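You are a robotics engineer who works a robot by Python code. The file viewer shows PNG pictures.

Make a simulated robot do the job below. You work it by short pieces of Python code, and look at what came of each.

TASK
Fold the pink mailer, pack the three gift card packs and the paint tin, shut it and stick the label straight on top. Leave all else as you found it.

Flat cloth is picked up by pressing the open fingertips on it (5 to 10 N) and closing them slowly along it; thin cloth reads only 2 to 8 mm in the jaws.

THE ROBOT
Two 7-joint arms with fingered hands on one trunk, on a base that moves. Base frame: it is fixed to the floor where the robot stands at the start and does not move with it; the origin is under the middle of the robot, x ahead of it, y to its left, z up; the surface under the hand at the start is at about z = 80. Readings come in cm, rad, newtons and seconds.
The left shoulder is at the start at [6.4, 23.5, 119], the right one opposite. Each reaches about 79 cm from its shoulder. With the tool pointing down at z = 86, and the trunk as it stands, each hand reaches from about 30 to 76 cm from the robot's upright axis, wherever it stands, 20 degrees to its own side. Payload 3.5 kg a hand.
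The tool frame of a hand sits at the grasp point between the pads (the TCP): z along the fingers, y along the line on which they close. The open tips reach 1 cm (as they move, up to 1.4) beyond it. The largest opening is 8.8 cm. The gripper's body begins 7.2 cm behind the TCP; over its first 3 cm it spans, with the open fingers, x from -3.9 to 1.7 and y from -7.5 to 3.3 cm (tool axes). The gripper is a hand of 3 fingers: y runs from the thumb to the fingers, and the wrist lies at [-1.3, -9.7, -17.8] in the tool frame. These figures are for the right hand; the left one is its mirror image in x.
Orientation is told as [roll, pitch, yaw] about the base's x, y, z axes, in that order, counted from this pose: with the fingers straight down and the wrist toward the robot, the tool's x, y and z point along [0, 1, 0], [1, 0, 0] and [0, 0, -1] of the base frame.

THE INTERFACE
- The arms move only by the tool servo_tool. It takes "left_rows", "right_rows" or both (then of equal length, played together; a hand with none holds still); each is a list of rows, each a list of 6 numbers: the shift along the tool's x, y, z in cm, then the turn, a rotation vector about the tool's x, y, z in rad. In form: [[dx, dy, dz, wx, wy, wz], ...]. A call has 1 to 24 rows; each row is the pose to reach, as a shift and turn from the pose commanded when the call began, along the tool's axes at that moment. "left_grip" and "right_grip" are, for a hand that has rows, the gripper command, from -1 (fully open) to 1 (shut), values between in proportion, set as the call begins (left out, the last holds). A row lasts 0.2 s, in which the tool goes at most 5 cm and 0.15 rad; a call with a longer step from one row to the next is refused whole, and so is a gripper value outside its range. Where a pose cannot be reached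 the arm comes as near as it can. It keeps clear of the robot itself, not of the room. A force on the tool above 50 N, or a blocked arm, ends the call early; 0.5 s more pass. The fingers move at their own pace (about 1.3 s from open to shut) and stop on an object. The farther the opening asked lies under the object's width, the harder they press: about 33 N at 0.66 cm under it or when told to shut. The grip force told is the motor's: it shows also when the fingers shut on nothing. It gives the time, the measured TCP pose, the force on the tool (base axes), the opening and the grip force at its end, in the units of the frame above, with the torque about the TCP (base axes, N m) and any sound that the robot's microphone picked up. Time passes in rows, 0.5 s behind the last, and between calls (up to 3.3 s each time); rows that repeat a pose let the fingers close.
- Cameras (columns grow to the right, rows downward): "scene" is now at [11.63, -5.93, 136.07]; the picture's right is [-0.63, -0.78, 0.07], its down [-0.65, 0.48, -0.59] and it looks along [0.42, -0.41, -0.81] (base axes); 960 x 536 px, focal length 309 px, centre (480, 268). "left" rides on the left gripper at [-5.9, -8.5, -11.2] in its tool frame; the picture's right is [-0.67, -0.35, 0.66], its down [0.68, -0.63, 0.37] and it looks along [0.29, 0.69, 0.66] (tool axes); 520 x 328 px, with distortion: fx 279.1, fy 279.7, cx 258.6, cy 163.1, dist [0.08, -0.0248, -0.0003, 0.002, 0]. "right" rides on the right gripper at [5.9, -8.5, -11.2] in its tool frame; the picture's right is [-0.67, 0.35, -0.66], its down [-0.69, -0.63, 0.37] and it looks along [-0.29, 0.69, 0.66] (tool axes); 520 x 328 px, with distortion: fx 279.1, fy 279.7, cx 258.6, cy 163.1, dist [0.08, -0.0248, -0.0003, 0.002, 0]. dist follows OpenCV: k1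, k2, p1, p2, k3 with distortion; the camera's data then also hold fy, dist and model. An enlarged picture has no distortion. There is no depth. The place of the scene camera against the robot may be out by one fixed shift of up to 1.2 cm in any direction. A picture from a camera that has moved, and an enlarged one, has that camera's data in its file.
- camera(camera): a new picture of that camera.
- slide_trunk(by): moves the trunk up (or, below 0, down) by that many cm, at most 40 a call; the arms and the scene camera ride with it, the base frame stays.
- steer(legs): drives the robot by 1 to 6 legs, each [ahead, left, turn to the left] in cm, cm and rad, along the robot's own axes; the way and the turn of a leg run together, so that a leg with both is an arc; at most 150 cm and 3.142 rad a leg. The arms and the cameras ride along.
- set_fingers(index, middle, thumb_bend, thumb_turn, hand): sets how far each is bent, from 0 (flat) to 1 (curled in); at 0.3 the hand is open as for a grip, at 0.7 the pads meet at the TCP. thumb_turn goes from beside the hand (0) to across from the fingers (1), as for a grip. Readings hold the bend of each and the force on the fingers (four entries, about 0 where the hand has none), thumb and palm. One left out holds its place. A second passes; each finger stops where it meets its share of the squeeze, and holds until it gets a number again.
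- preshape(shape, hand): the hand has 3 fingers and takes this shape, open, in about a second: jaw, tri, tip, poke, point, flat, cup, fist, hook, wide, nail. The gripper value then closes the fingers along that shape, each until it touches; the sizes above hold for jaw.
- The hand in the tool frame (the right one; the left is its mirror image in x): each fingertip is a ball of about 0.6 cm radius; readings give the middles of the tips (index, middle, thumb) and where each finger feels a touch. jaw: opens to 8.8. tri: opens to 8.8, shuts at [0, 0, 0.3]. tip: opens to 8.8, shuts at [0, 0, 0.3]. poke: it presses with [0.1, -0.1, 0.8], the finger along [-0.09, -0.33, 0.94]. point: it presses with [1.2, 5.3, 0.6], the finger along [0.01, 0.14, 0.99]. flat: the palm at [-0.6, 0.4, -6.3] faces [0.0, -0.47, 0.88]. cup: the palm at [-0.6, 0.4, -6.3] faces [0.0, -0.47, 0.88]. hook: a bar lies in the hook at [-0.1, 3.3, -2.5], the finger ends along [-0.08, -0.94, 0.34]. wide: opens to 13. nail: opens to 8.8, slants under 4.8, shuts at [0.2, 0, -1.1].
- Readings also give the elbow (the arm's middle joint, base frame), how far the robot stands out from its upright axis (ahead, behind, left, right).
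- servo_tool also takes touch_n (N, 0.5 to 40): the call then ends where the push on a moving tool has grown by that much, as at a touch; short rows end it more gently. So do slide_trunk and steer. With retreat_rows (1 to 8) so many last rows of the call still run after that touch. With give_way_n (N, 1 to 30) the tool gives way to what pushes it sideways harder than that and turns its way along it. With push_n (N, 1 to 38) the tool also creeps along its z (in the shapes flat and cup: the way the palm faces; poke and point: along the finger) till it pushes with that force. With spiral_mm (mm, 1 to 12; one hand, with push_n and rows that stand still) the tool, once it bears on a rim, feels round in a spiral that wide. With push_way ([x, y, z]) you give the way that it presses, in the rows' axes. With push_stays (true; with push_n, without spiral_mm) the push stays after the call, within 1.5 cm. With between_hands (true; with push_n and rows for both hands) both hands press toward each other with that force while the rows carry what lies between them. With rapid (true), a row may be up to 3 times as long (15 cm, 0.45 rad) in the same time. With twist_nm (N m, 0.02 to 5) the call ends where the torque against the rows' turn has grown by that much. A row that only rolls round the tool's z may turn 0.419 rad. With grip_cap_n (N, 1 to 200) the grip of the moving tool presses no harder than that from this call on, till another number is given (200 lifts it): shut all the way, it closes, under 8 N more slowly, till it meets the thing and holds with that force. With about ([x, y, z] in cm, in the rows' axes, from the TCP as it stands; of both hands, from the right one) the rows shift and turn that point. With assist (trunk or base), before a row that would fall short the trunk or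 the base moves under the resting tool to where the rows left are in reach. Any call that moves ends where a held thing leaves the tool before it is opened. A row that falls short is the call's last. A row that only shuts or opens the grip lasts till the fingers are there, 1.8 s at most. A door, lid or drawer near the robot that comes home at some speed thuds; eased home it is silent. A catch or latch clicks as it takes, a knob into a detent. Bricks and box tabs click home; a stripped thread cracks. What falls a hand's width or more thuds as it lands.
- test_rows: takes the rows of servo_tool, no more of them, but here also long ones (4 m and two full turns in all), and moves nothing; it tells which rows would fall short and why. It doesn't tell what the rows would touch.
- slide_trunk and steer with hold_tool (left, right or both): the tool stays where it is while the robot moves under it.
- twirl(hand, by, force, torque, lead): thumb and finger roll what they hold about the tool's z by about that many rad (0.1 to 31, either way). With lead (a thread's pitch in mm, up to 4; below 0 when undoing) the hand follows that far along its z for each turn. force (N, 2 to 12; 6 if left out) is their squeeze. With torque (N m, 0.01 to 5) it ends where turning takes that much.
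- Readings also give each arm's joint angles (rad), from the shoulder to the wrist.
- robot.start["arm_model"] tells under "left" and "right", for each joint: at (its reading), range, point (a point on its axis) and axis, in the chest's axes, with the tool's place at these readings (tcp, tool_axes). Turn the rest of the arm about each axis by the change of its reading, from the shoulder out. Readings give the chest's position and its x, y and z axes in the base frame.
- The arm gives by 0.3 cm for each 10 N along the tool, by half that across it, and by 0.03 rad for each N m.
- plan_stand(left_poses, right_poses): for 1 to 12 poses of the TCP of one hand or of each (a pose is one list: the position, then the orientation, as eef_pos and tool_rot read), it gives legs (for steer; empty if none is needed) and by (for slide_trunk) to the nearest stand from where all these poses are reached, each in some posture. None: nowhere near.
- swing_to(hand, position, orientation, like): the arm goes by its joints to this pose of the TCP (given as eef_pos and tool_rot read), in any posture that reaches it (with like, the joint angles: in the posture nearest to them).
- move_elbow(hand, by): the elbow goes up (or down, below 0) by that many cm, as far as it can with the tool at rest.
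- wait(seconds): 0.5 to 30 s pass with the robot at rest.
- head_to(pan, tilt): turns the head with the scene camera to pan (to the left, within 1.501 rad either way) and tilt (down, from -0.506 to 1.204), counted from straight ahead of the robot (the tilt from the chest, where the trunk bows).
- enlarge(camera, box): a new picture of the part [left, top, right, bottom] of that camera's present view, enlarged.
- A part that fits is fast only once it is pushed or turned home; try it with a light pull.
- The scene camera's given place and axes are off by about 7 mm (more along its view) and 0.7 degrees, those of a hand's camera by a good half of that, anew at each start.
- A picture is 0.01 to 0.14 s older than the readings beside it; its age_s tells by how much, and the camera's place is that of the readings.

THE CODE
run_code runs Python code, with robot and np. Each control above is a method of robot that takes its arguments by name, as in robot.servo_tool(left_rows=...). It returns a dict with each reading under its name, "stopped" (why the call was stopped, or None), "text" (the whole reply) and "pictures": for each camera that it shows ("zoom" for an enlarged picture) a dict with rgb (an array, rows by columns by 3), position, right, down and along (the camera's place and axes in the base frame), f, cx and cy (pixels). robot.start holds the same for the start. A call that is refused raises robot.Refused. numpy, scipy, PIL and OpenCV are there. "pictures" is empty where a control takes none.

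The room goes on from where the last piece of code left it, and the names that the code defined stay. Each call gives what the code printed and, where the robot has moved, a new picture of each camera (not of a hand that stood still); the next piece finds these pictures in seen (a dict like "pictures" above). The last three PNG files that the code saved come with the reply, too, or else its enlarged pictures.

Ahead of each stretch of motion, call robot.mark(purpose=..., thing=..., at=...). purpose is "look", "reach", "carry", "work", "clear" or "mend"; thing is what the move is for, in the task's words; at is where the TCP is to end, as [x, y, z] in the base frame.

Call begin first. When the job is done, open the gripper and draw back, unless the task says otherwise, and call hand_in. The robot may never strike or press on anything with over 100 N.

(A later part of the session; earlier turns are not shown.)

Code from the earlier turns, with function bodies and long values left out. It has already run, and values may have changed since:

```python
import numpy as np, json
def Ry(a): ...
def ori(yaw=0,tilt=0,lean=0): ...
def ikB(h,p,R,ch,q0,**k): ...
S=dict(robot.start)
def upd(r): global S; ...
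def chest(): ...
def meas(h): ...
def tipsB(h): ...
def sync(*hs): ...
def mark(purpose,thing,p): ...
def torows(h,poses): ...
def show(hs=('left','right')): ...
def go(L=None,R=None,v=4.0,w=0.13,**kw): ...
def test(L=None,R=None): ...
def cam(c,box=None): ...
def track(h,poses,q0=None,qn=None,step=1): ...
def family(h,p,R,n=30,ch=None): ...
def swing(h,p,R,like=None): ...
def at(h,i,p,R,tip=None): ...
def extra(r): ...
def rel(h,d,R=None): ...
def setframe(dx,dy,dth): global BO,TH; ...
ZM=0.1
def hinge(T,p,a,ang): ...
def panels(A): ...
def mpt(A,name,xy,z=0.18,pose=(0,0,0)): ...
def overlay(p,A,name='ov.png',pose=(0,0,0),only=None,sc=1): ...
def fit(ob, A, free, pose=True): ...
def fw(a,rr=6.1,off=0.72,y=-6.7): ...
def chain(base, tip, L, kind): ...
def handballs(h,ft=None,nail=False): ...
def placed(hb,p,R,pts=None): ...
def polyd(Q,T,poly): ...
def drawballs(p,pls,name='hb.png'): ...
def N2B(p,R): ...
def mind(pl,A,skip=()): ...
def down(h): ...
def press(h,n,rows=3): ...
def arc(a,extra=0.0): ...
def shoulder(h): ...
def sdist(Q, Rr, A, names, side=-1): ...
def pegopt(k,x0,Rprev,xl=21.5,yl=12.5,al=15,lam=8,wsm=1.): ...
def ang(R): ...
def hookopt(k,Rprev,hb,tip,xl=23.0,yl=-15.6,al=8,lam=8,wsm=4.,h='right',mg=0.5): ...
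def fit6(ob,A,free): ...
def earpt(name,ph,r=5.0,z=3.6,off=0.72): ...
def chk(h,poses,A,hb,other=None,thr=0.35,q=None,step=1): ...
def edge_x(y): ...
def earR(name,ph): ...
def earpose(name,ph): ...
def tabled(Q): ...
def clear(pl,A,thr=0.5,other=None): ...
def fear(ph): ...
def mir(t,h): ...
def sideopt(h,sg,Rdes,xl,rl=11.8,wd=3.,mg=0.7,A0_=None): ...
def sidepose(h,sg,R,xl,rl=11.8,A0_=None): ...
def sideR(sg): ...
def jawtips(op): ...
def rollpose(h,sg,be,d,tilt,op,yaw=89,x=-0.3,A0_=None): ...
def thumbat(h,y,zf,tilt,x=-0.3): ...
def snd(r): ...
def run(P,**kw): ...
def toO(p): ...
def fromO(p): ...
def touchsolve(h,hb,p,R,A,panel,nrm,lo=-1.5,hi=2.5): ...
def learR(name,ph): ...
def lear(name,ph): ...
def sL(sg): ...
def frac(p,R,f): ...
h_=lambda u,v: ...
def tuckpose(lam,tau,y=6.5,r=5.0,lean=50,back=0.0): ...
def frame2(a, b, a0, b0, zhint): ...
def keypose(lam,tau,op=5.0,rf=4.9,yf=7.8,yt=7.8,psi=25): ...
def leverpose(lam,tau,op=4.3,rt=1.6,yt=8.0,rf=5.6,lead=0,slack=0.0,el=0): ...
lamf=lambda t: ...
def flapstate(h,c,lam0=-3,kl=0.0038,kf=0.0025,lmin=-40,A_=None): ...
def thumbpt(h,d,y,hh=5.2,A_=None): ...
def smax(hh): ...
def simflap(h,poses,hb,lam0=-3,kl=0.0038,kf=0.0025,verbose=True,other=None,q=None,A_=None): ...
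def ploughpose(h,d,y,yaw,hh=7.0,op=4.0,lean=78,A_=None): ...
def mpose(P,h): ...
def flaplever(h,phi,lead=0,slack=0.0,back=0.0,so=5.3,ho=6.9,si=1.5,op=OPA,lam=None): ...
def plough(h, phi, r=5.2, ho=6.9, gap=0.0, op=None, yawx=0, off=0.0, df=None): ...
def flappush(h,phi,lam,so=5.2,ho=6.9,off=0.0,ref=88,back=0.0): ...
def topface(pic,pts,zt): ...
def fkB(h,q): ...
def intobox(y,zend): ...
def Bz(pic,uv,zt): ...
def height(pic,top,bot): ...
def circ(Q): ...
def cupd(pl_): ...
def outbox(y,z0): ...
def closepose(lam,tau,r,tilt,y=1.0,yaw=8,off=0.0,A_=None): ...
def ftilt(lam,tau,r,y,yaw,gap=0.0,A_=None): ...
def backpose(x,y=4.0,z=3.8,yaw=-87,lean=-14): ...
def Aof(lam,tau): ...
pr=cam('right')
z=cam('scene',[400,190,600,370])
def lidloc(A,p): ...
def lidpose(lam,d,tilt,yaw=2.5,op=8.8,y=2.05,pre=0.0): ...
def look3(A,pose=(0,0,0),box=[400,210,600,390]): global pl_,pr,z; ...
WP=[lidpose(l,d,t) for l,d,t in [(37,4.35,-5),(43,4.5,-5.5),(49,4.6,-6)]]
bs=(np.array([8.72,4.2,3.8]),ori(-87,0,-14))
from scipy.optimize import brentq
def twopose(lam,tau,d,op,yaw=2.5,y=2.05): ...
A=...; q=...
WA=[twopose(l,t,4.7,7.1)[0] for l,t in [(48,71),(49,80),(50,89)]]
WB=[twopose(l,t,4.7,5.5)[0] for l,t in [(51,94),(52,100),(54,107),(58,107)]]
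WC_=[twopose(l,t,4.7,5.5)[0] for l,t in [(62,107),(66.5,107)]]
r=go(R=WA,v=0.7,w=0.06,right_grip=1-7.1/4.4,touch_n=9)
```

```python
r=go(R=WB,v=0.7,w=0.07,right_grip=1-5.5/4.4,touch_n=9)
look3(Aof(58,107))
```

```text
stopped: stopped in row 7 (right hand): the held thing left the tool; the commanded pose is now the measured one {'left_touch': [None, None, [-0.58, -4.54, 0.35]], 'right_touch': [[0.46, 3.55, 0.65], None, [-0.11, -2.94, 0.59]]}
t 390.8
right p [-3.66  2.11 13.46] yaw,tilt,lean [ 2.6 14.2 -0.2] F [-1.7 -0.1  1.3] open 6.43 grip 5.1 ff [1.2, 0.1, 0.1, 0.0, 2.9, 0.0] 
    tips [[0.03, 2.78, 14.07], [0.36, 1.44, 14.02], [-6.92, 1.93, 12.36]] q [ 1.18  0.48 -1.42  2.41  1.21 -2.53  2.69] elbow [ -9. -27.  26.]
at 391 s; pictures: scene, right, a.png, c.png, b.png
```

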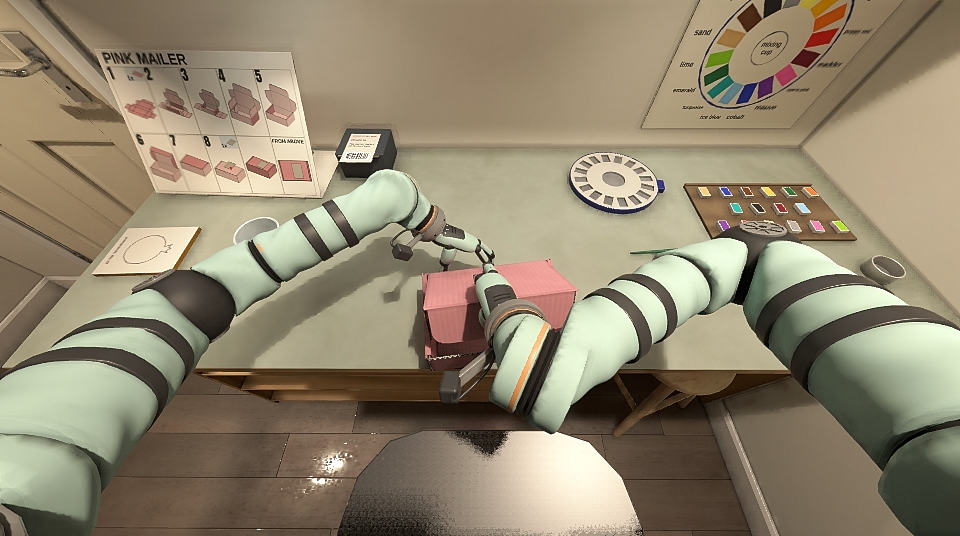

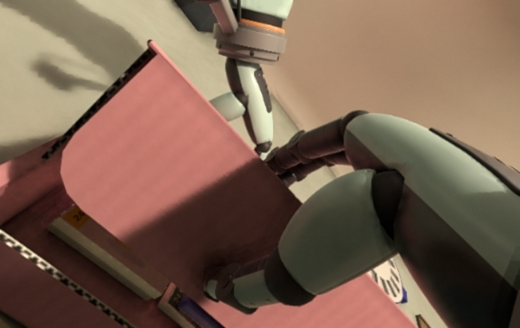

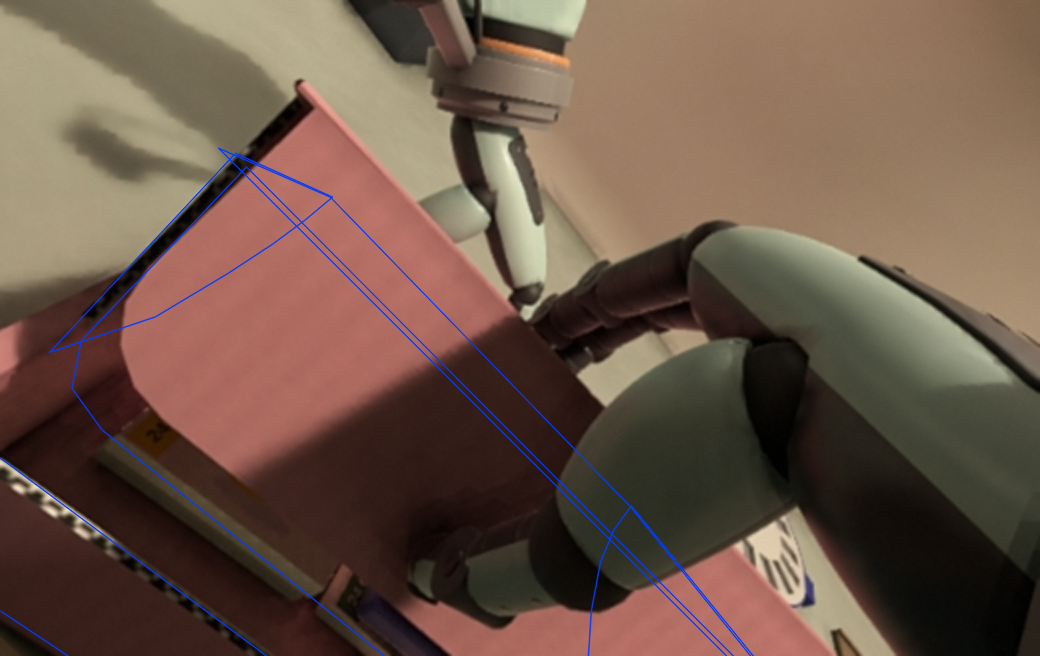

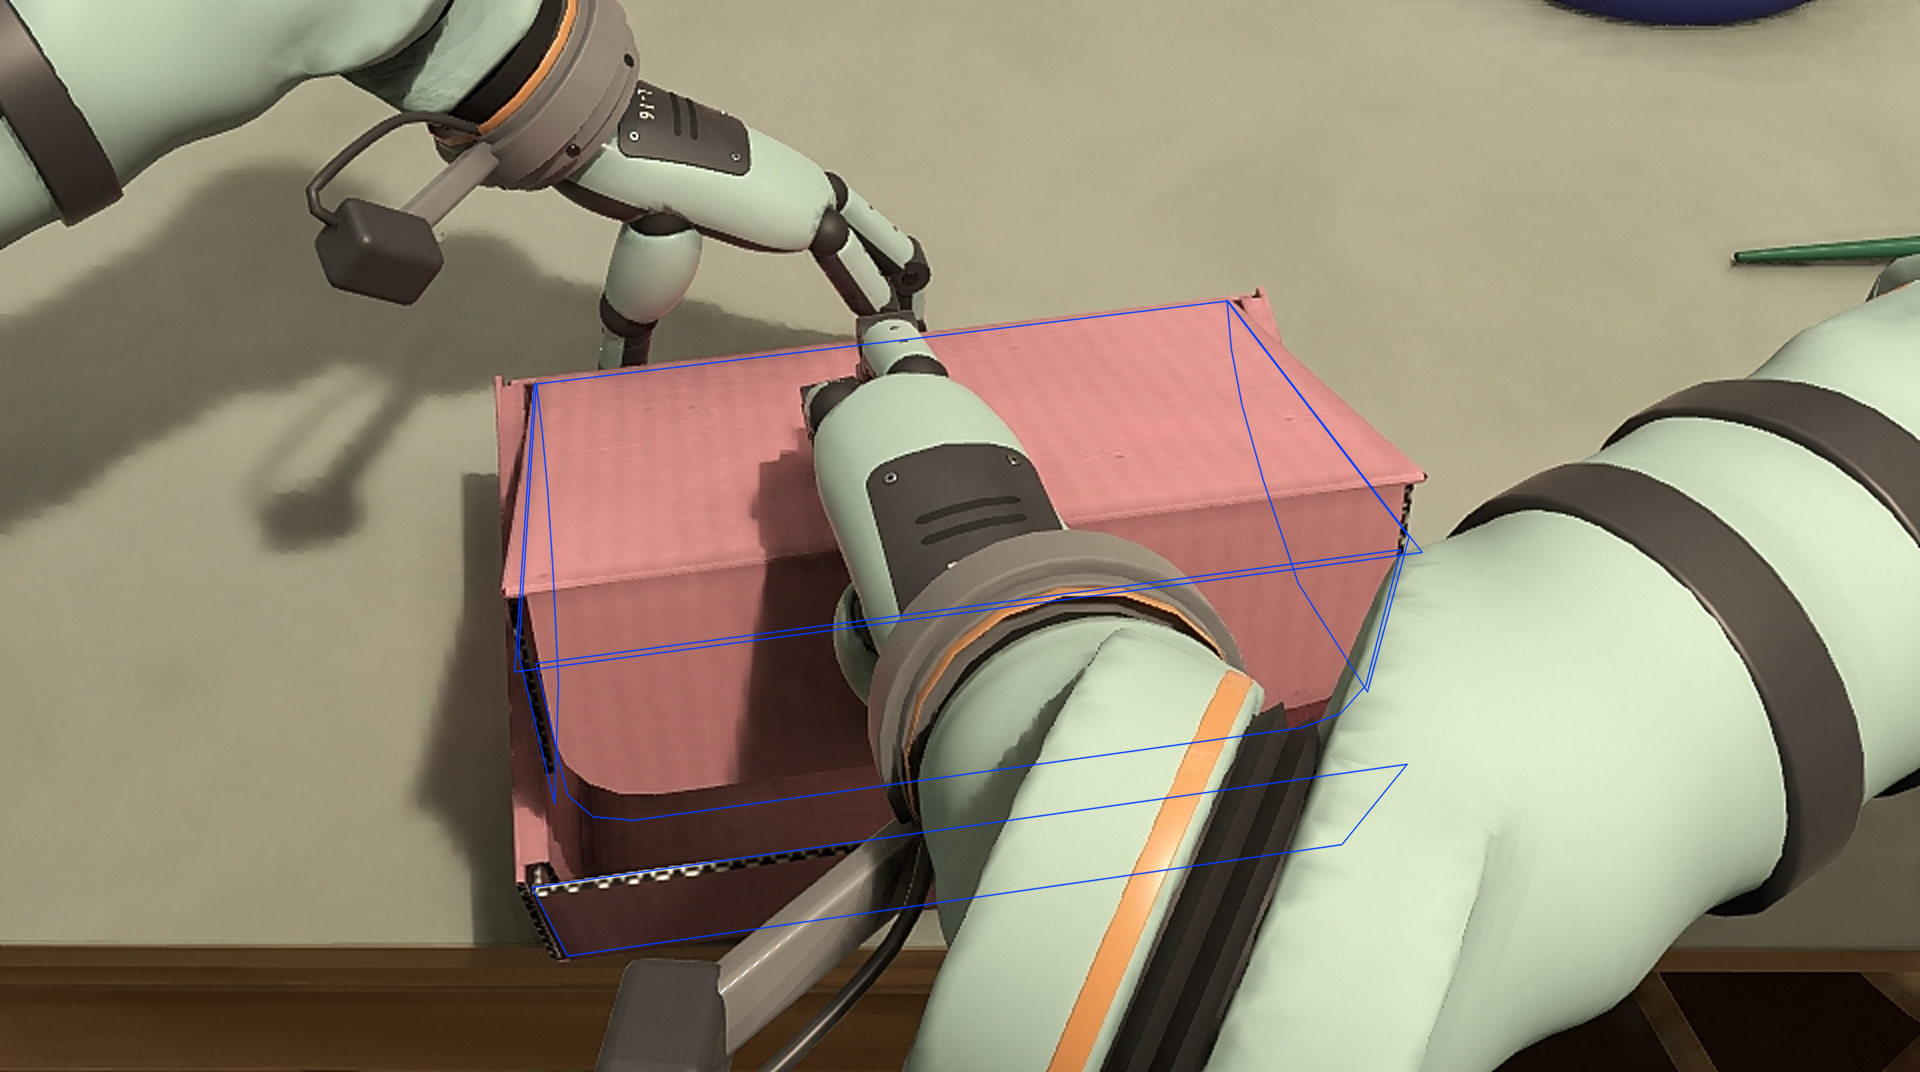

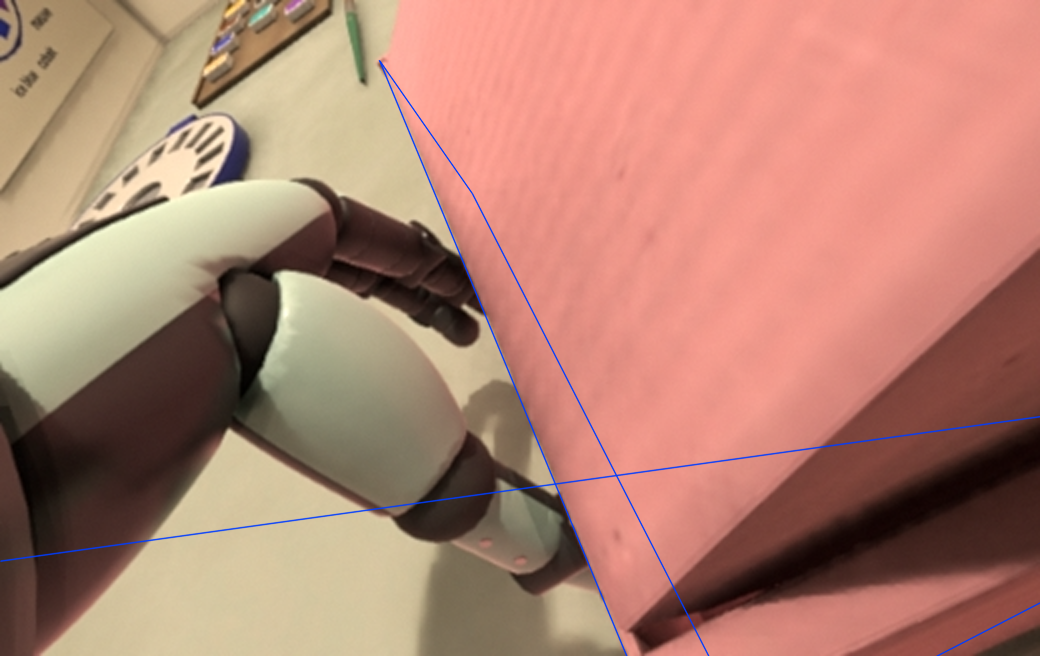

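```python
ob=[(pr,'lid',(30.1,10.8),h_(300,81)),(pr,'DL',(27.1,17.15),h_(86,316)),
    (z,'lid',(30.1,10.8),h_(503,595)),(z,'lid',(30.1,-10.8),h_(1426,477)),(z,'DL',(27.1,17.15),h_(550,772)),(z,'tuck',(36.9,8.0),h_(650,793)),(pr,'tuck',(36.9,8.0),h_(150,408))]
A1,pp=fit(ob,Aof(51,104),['lid','tuck','DL'],pose=False)
T=panels(A1)['tuck'][0];print('thumb in tuck',(tipsB('right')[2]-T[:3,3])@T[:3,:3]-[30.1,0,0],[lidloc(A1,t) for t in tipsB('right')[:2]])
for l in (58,62,66,68): print(l,mpt({**A1,'lid':l},'tuck',(36.9,0),z=0).round(2))
print(S['right_fingertips'],S['right_bend'])
overlay(pr,A1,'a.png',sc=2,only=['lid','tuck','DL','DR','F']);overlay(z,A1,'c.png',sc=2,only=['lid','tuck','DL','DR','F'])
```

```text
pose [0. 0. 0.] {'lid': 50.7, 'tuck': 102.3, 'DL': 89.9} res [-1.1 -1.7  2.4 -2.4 -0.7  1.9 -0.7  1.5 -0.6 -0.5  4.5  2.   7.7  6.3]
thumb in tuck [ 5.     1.932 -0.352] [array([5.08, 2.78, 0.54]), array([5.36, 1.44, 0.7 ])]
58 [-7.65  0.    8.65]
62 [-7.69  0.    7.6 ]
66 [-7.66  0.    6.54]
68 [-7.62  0.    6.01]
[[0.5, 3.75, 0.32], [-0.85, 4.0, 0.43], [-0.03, -3.44, 0.27]] [0.4, 0.39, 0.44, 0.99]
at 391 s; pictures: a.png, c.png
```

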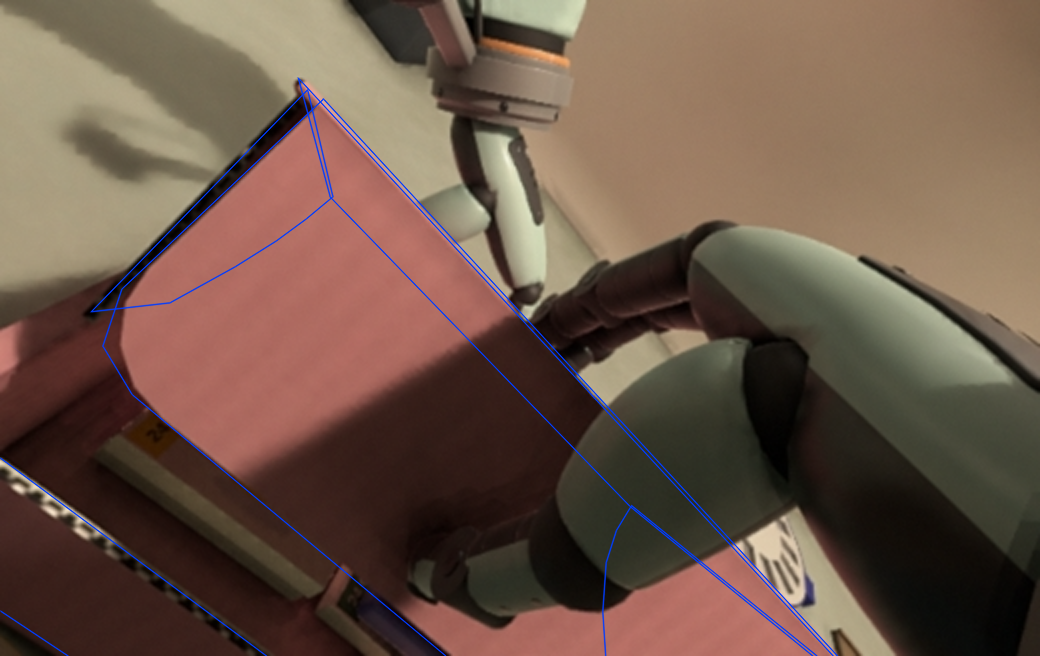

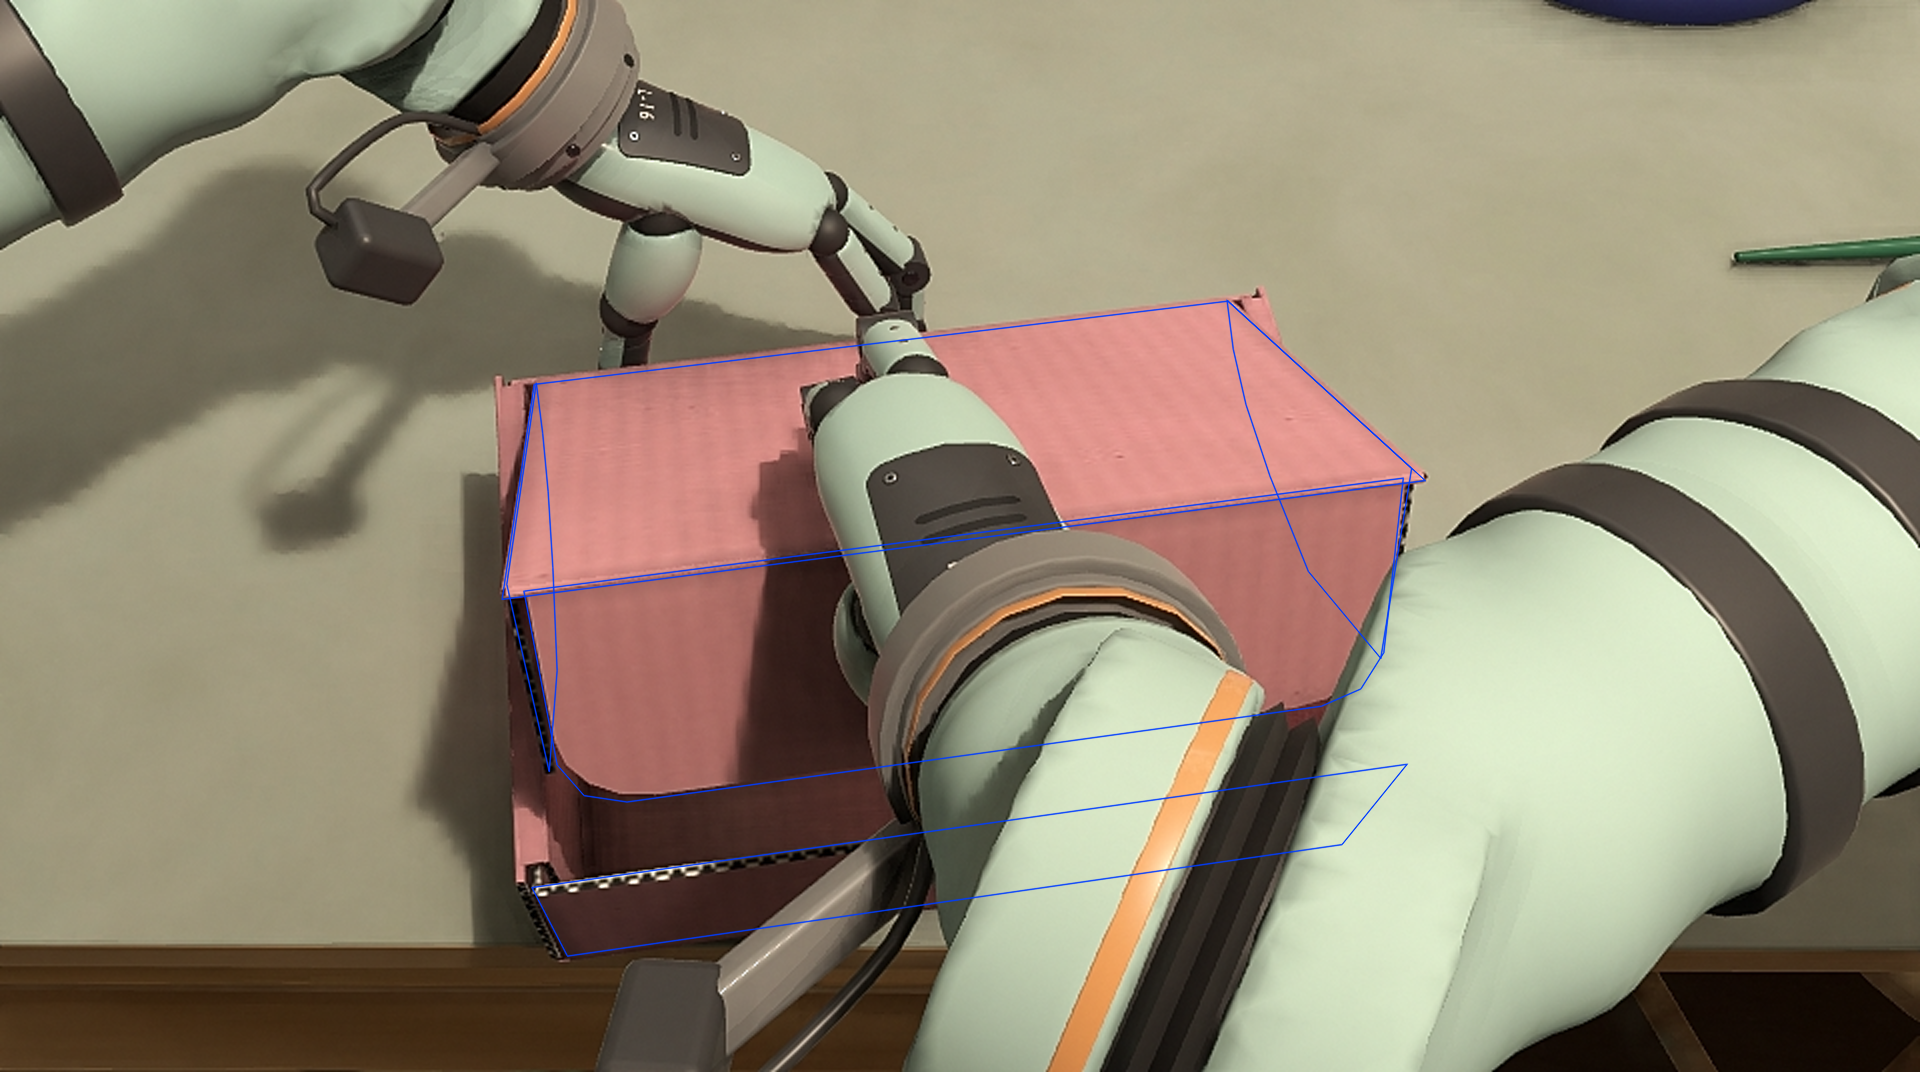

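```python
def rotabout(pose,c,deg):
    Q=Ry(-np.radians(deg));return (c+Q@(pose[0]-c),Q@pose[1])
hl=mpt(A1,'lid',(15.1,0),z=0.1);sync('right');P0=meas('right');fi=tipsB('right')[0]
P1=rotabout(P0,fi,2.0)
WP=[rotabout(P1,hl,a) for a in (3,7,11,15.5)]
print(hl,[(w[0].round(2),ang(w[1])) for w in WP])
r=go(R=WP,v=0.5,w=0.05,touch_n=5)
look3(Aof(66,105))
```

```text
[7.493 0.    7.497] [(array([-3.93,  2.11, 12.74]), array([ 3., 19., -0.])), (array([-4.26,  2.11, 11.93]), array([ 3., 23., -1.])), (array([-4.54,  2.11, 11.1 ]), array([ 2., 27., -1.])), (array([-4.79,  2.11, 10.15]), array([ 2., 32., -1.]))]
stopped: None {'left_touch': [None, None, [-0.59, -4.44, 0.42]], 'right_touch': [[0.61, 3.3, 0.54], [-0.96, 3.27, 0.58], [-0.08, -2.64, 0.44]]}
t 392.9
right p [-4.96  2.07 10.06] yaw,tilt,lean [ 2.4 31.7 -0.9] F [0.3 0.2 2. ] open 5.45 grip 4.0 ff [2.7, 1.0, 0.1, 0.1, 2.7, 0.0] 
    tips [[-1.63, 2.72, 11.8], [-1.61, 1.36, 11.76], [-7.43, 1.93, 8.23]] q [ 0.96  0.42 -1.66  2.35  0.59 -2.58  2.63] elbow [-13. -27.  19.]
at 393 s; pictures: scene, right, a.png, c.png, b.png
```

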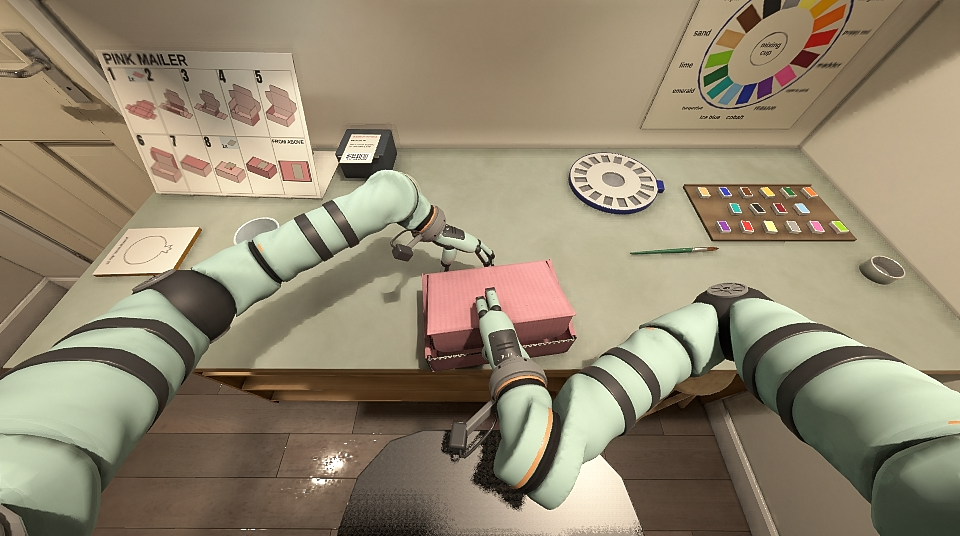

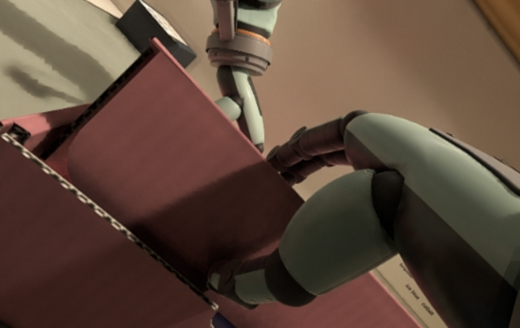

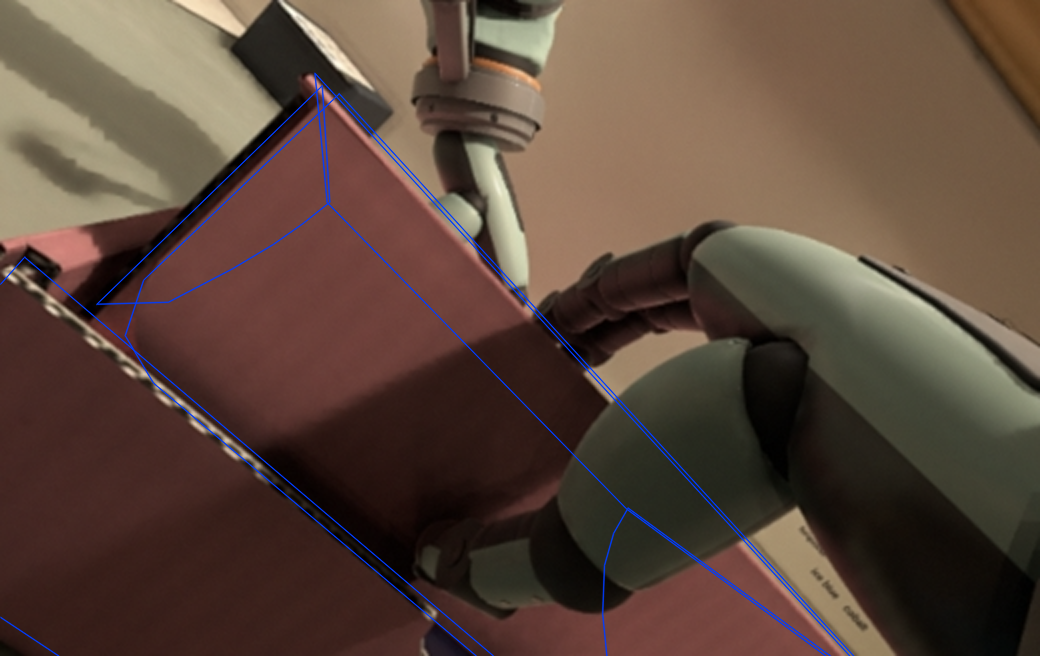

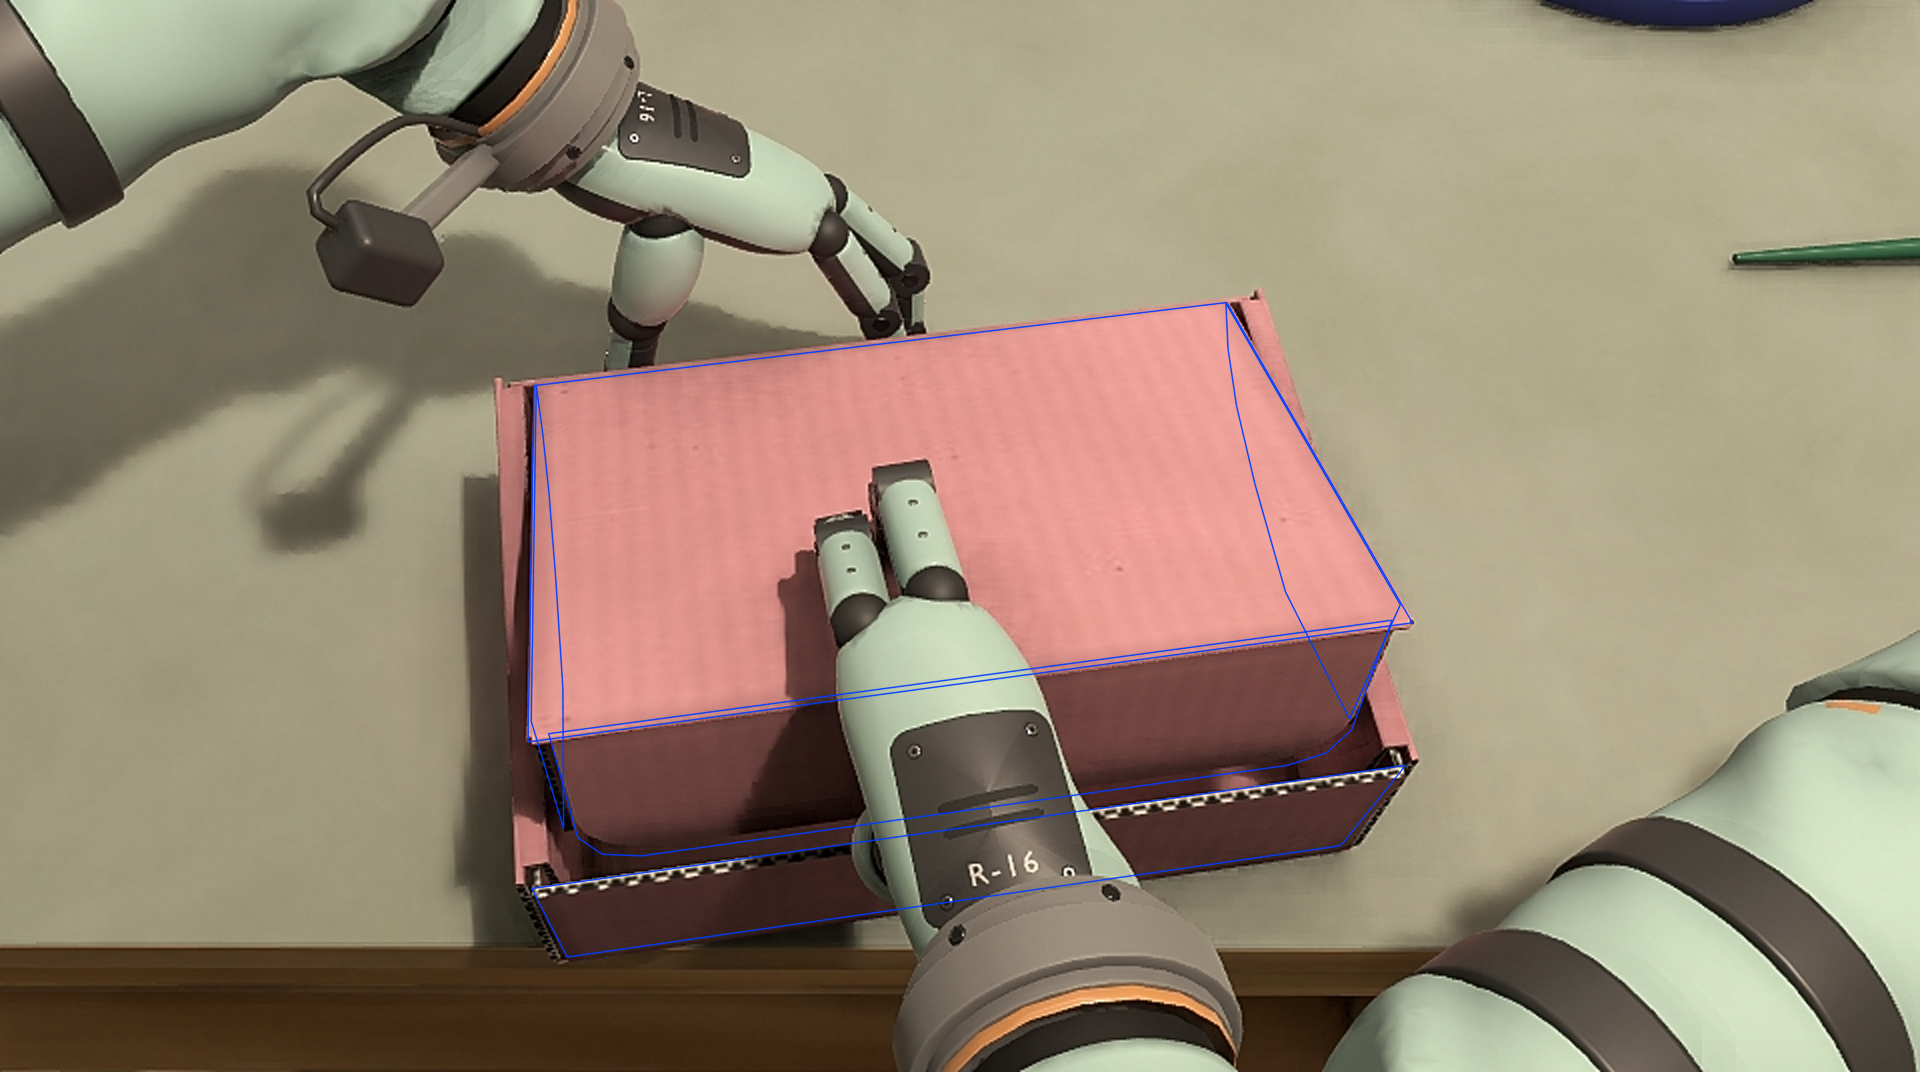

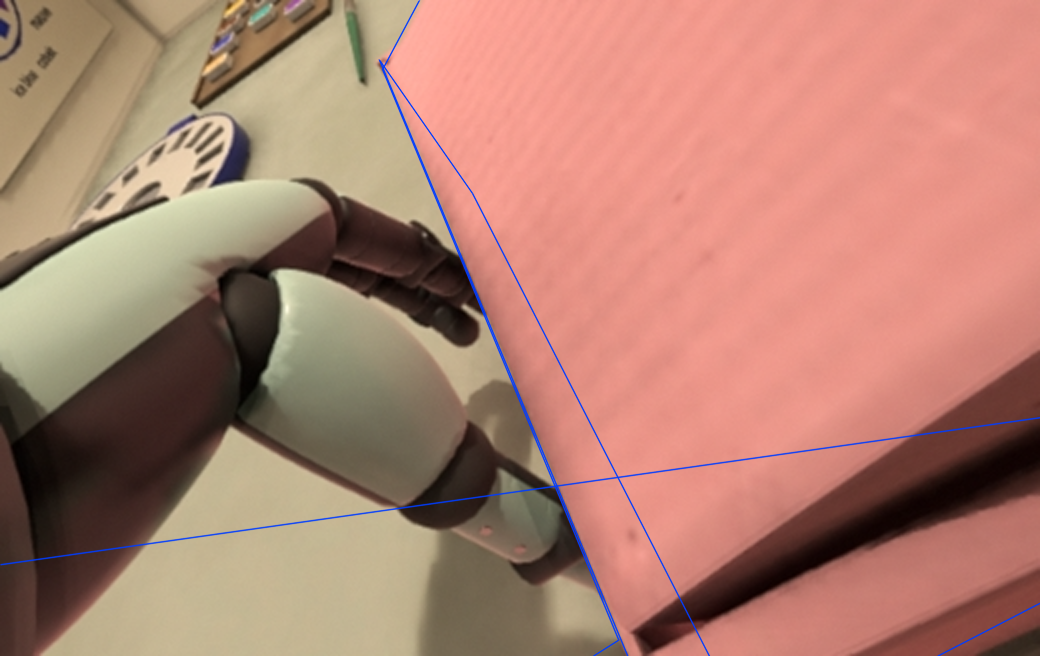

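```python
sync('right');P0=meas('right');fi=tipsB('right')[0];ft=np.array(S['right_fingertips'])
def fp(dl,tilt):
    c=hl+Ry(-np.radians(dl))@(fi-hl);R=ori(2.5,tilt);return (c-R@ft[0],R)
WP=[fp(0.5,24),fp(3,16),fp(9,12),fp(16,9),fp(21,8),fp(25.5,7)]
hbN=handballs('right')
for w,dl in zip(WP,(0.5,3,9,16,21,25.5)): print((w[0]+w[1]@ft[0]).round(2),(w[0]+w[1]@ft[2]).round(2),clear(placed(hbN,*w),{**Aof(66.5+dl,100-dl*.5)},0.4))
mark('work','mailer lid',WP[-1][0])
r=go(R=WP,v=0.5,w=0.09,touch_n=9);print(r['text'][-600:])
look3(Aof(88.4,88))
```

```text
[-1.67  2.72 11.72] [-7.9   1.96  8.96] [('lid', 'i2', -0.1), ('lid', 'm2', -0.1), ('tuck', 't2', -0.1)]
[-1.84  2.72 11.31] [-8.4   1.95  9.46] [('lid', 'i2', -0.1), ('lid', 'm2', -0.1)]
[-2.19  2.72 10.32] [-8.86  1.94  8.92] [('lid', 'i2', -0.1), ('lid', 'm2', -0.1)]
[-2.46  2.72  9.12] [-9.19  1.94  8.08] [('lid', 'i2', -0.1), ('lid', 'm2', -0.1)]
[-2.57  2.72  8.24] [-9.32  1.94  7.32] [('lid', 'i2', -0.1), ('lid', 'm2', -0.1)]
[-2.59  2.72  7.45] [-9.36  1.94  6.65] [('lid', 'i2', -0.1), ('lid', 'm2', -0.1)]
stopped: stopped in row 8 (right hand): the held thing left the tool; the commanded pose is now the measured one {}
t 394.8
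right p [-5.85  2.03  9.37] yaw,tilt,lean [ 2.8 10.5 -0.2] F [ 0.2 -0.1  1. ] open 5.37 grip 0.0 ff [0.0, 0.0, 0.1, 0.1, 0.1, 0.0] 
    tips [[-2.45, 2.68, 9.72], [-2.58, 1.29, 9.55], [-9.24, 1.81, 8.5]] q [ 0.8   0.41 -1.3   2.38  0.92 -2.49  2.34] elbow [-16. -27.  16.]
89, 3.21, 0.42], [-0.05, -3.5, 0.23]]
right_joint angles: [0.803, 0.41, -1.302, 2.384, 0.915, -2.492, 2.344]
right_elbow: [15.56, -61.78, 96.27]
right joints allow a turn about the tool's z of: [0.698, -2.269]
trunk travel left (down, up): [-25.6, 19.9]
robot x, y, heading: [-2.73, -26.27, -0.217]
stands out: [54.9, 24.4, 42.7, 36.8]
chest position: [-2.24, -26.45, 117.91]
chest axes: [[0.97, -0.2174, -0.1086], [0.2187, 0.9758, -0.0003], [0.106, -0.0234, 0.9941]]
head pan, tilt: [0.0, 0.857]
stopped in row 8 (right hand): the held thing left the tool; the commanded pose is now the measured one
at 395 s; pictures: scene, right, a.png, c.png, b.png
```

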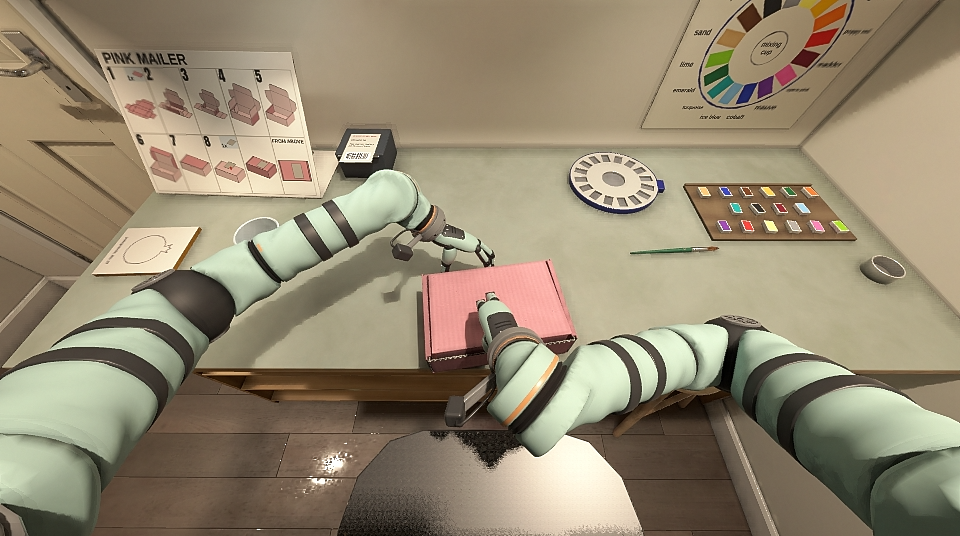

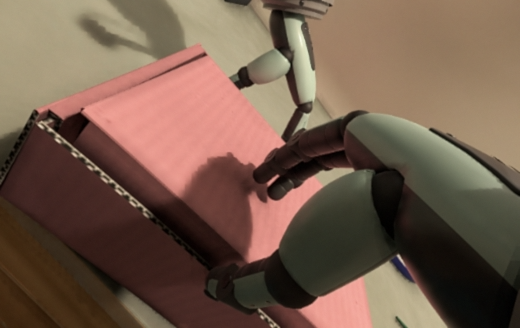

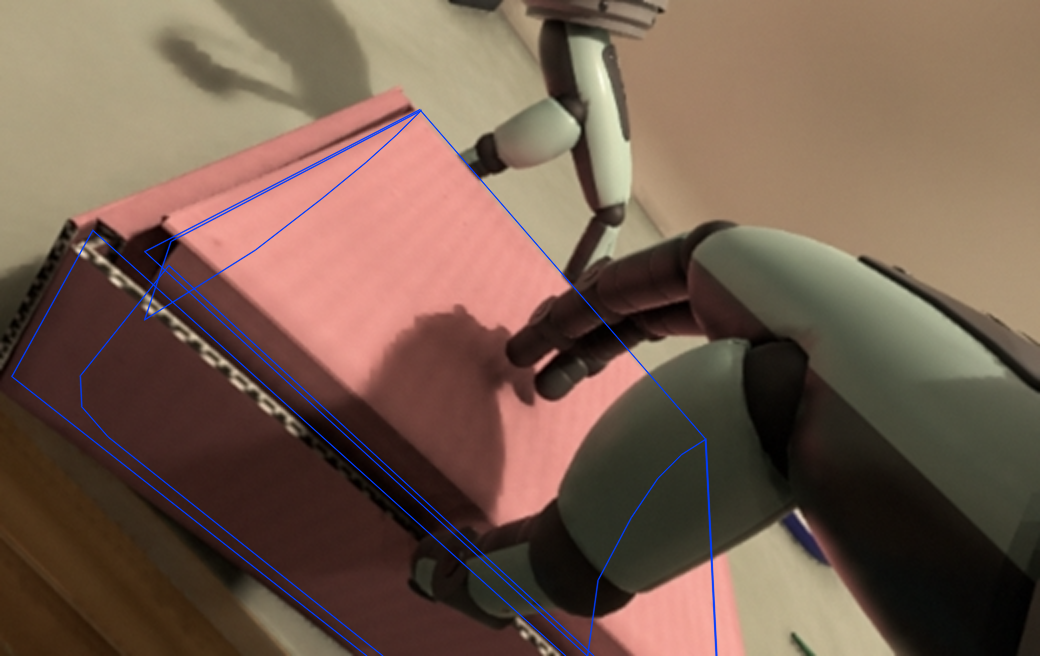

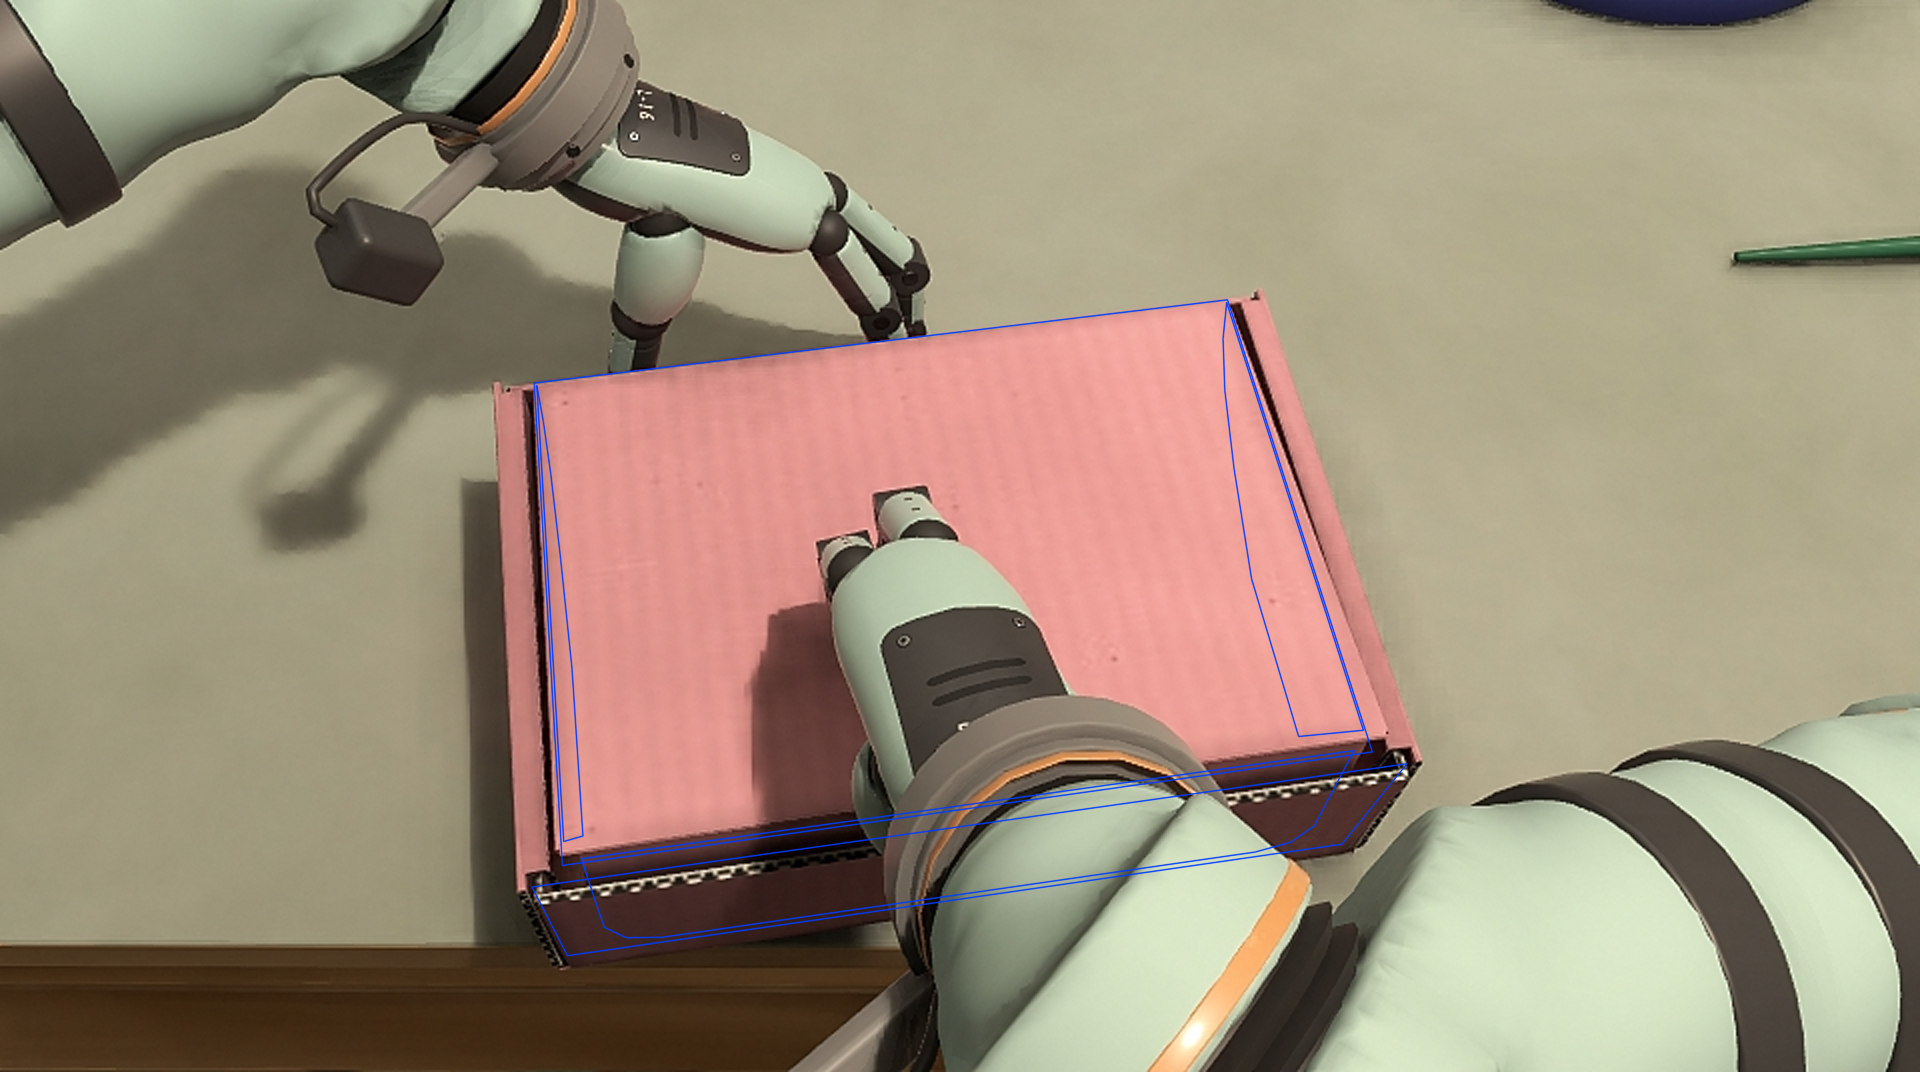

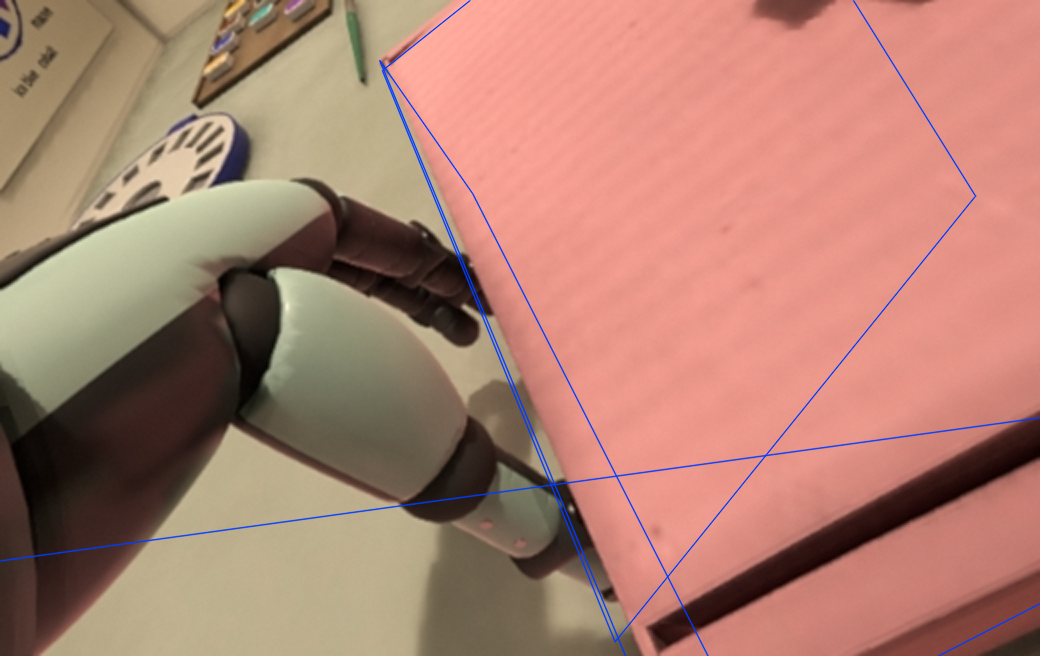

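```python
sync('right');ft=np.array(S['right_fingertips']);R=ori(2.5,8)
c=np.array([-2.5,2.7,7.55])
WP=[(c-R@ft[0],R)]
r=go(R=WP,v=0.35,w=0.09,touch_n=7,hold=1);print([l for l in r['text'].split('\n') if 'sound' in l.lower() or 'heard' in l.lower() or 'click' in l.lower()])
look3(Aof(88.4,88))
```

```text
stopped: stopped in row 7 (right hand): the force on the tool changed by as much as was asked; the commanded pose now lies on the row's line, as far along as the tool got {'right_touch': [None, [-0.79, 3.34, 0.92], None]}
t 396.8
right p [-5.86  2.02  7.77] yaw,tilt,lean [ 2.8  8.7 -0.1] F [ 0.1 -0.6  1.8] open 5.4 grip 0.1 ff [0.0, 1.6, 0.0, 0.1, 0.1, 0.0] 
    tips [[-2.58, 2.64, 8.01], [-2.4, 1.2, 7.98], [-9.28, 1.8, 7.01]] q [ 0.81  0.43 -1.33  2.35  0.88 -2.41  2.32] elbow [-16. -28.  17.]
[]
at 397 s; pictures: scene, right, a.png, c.png, b.png
```

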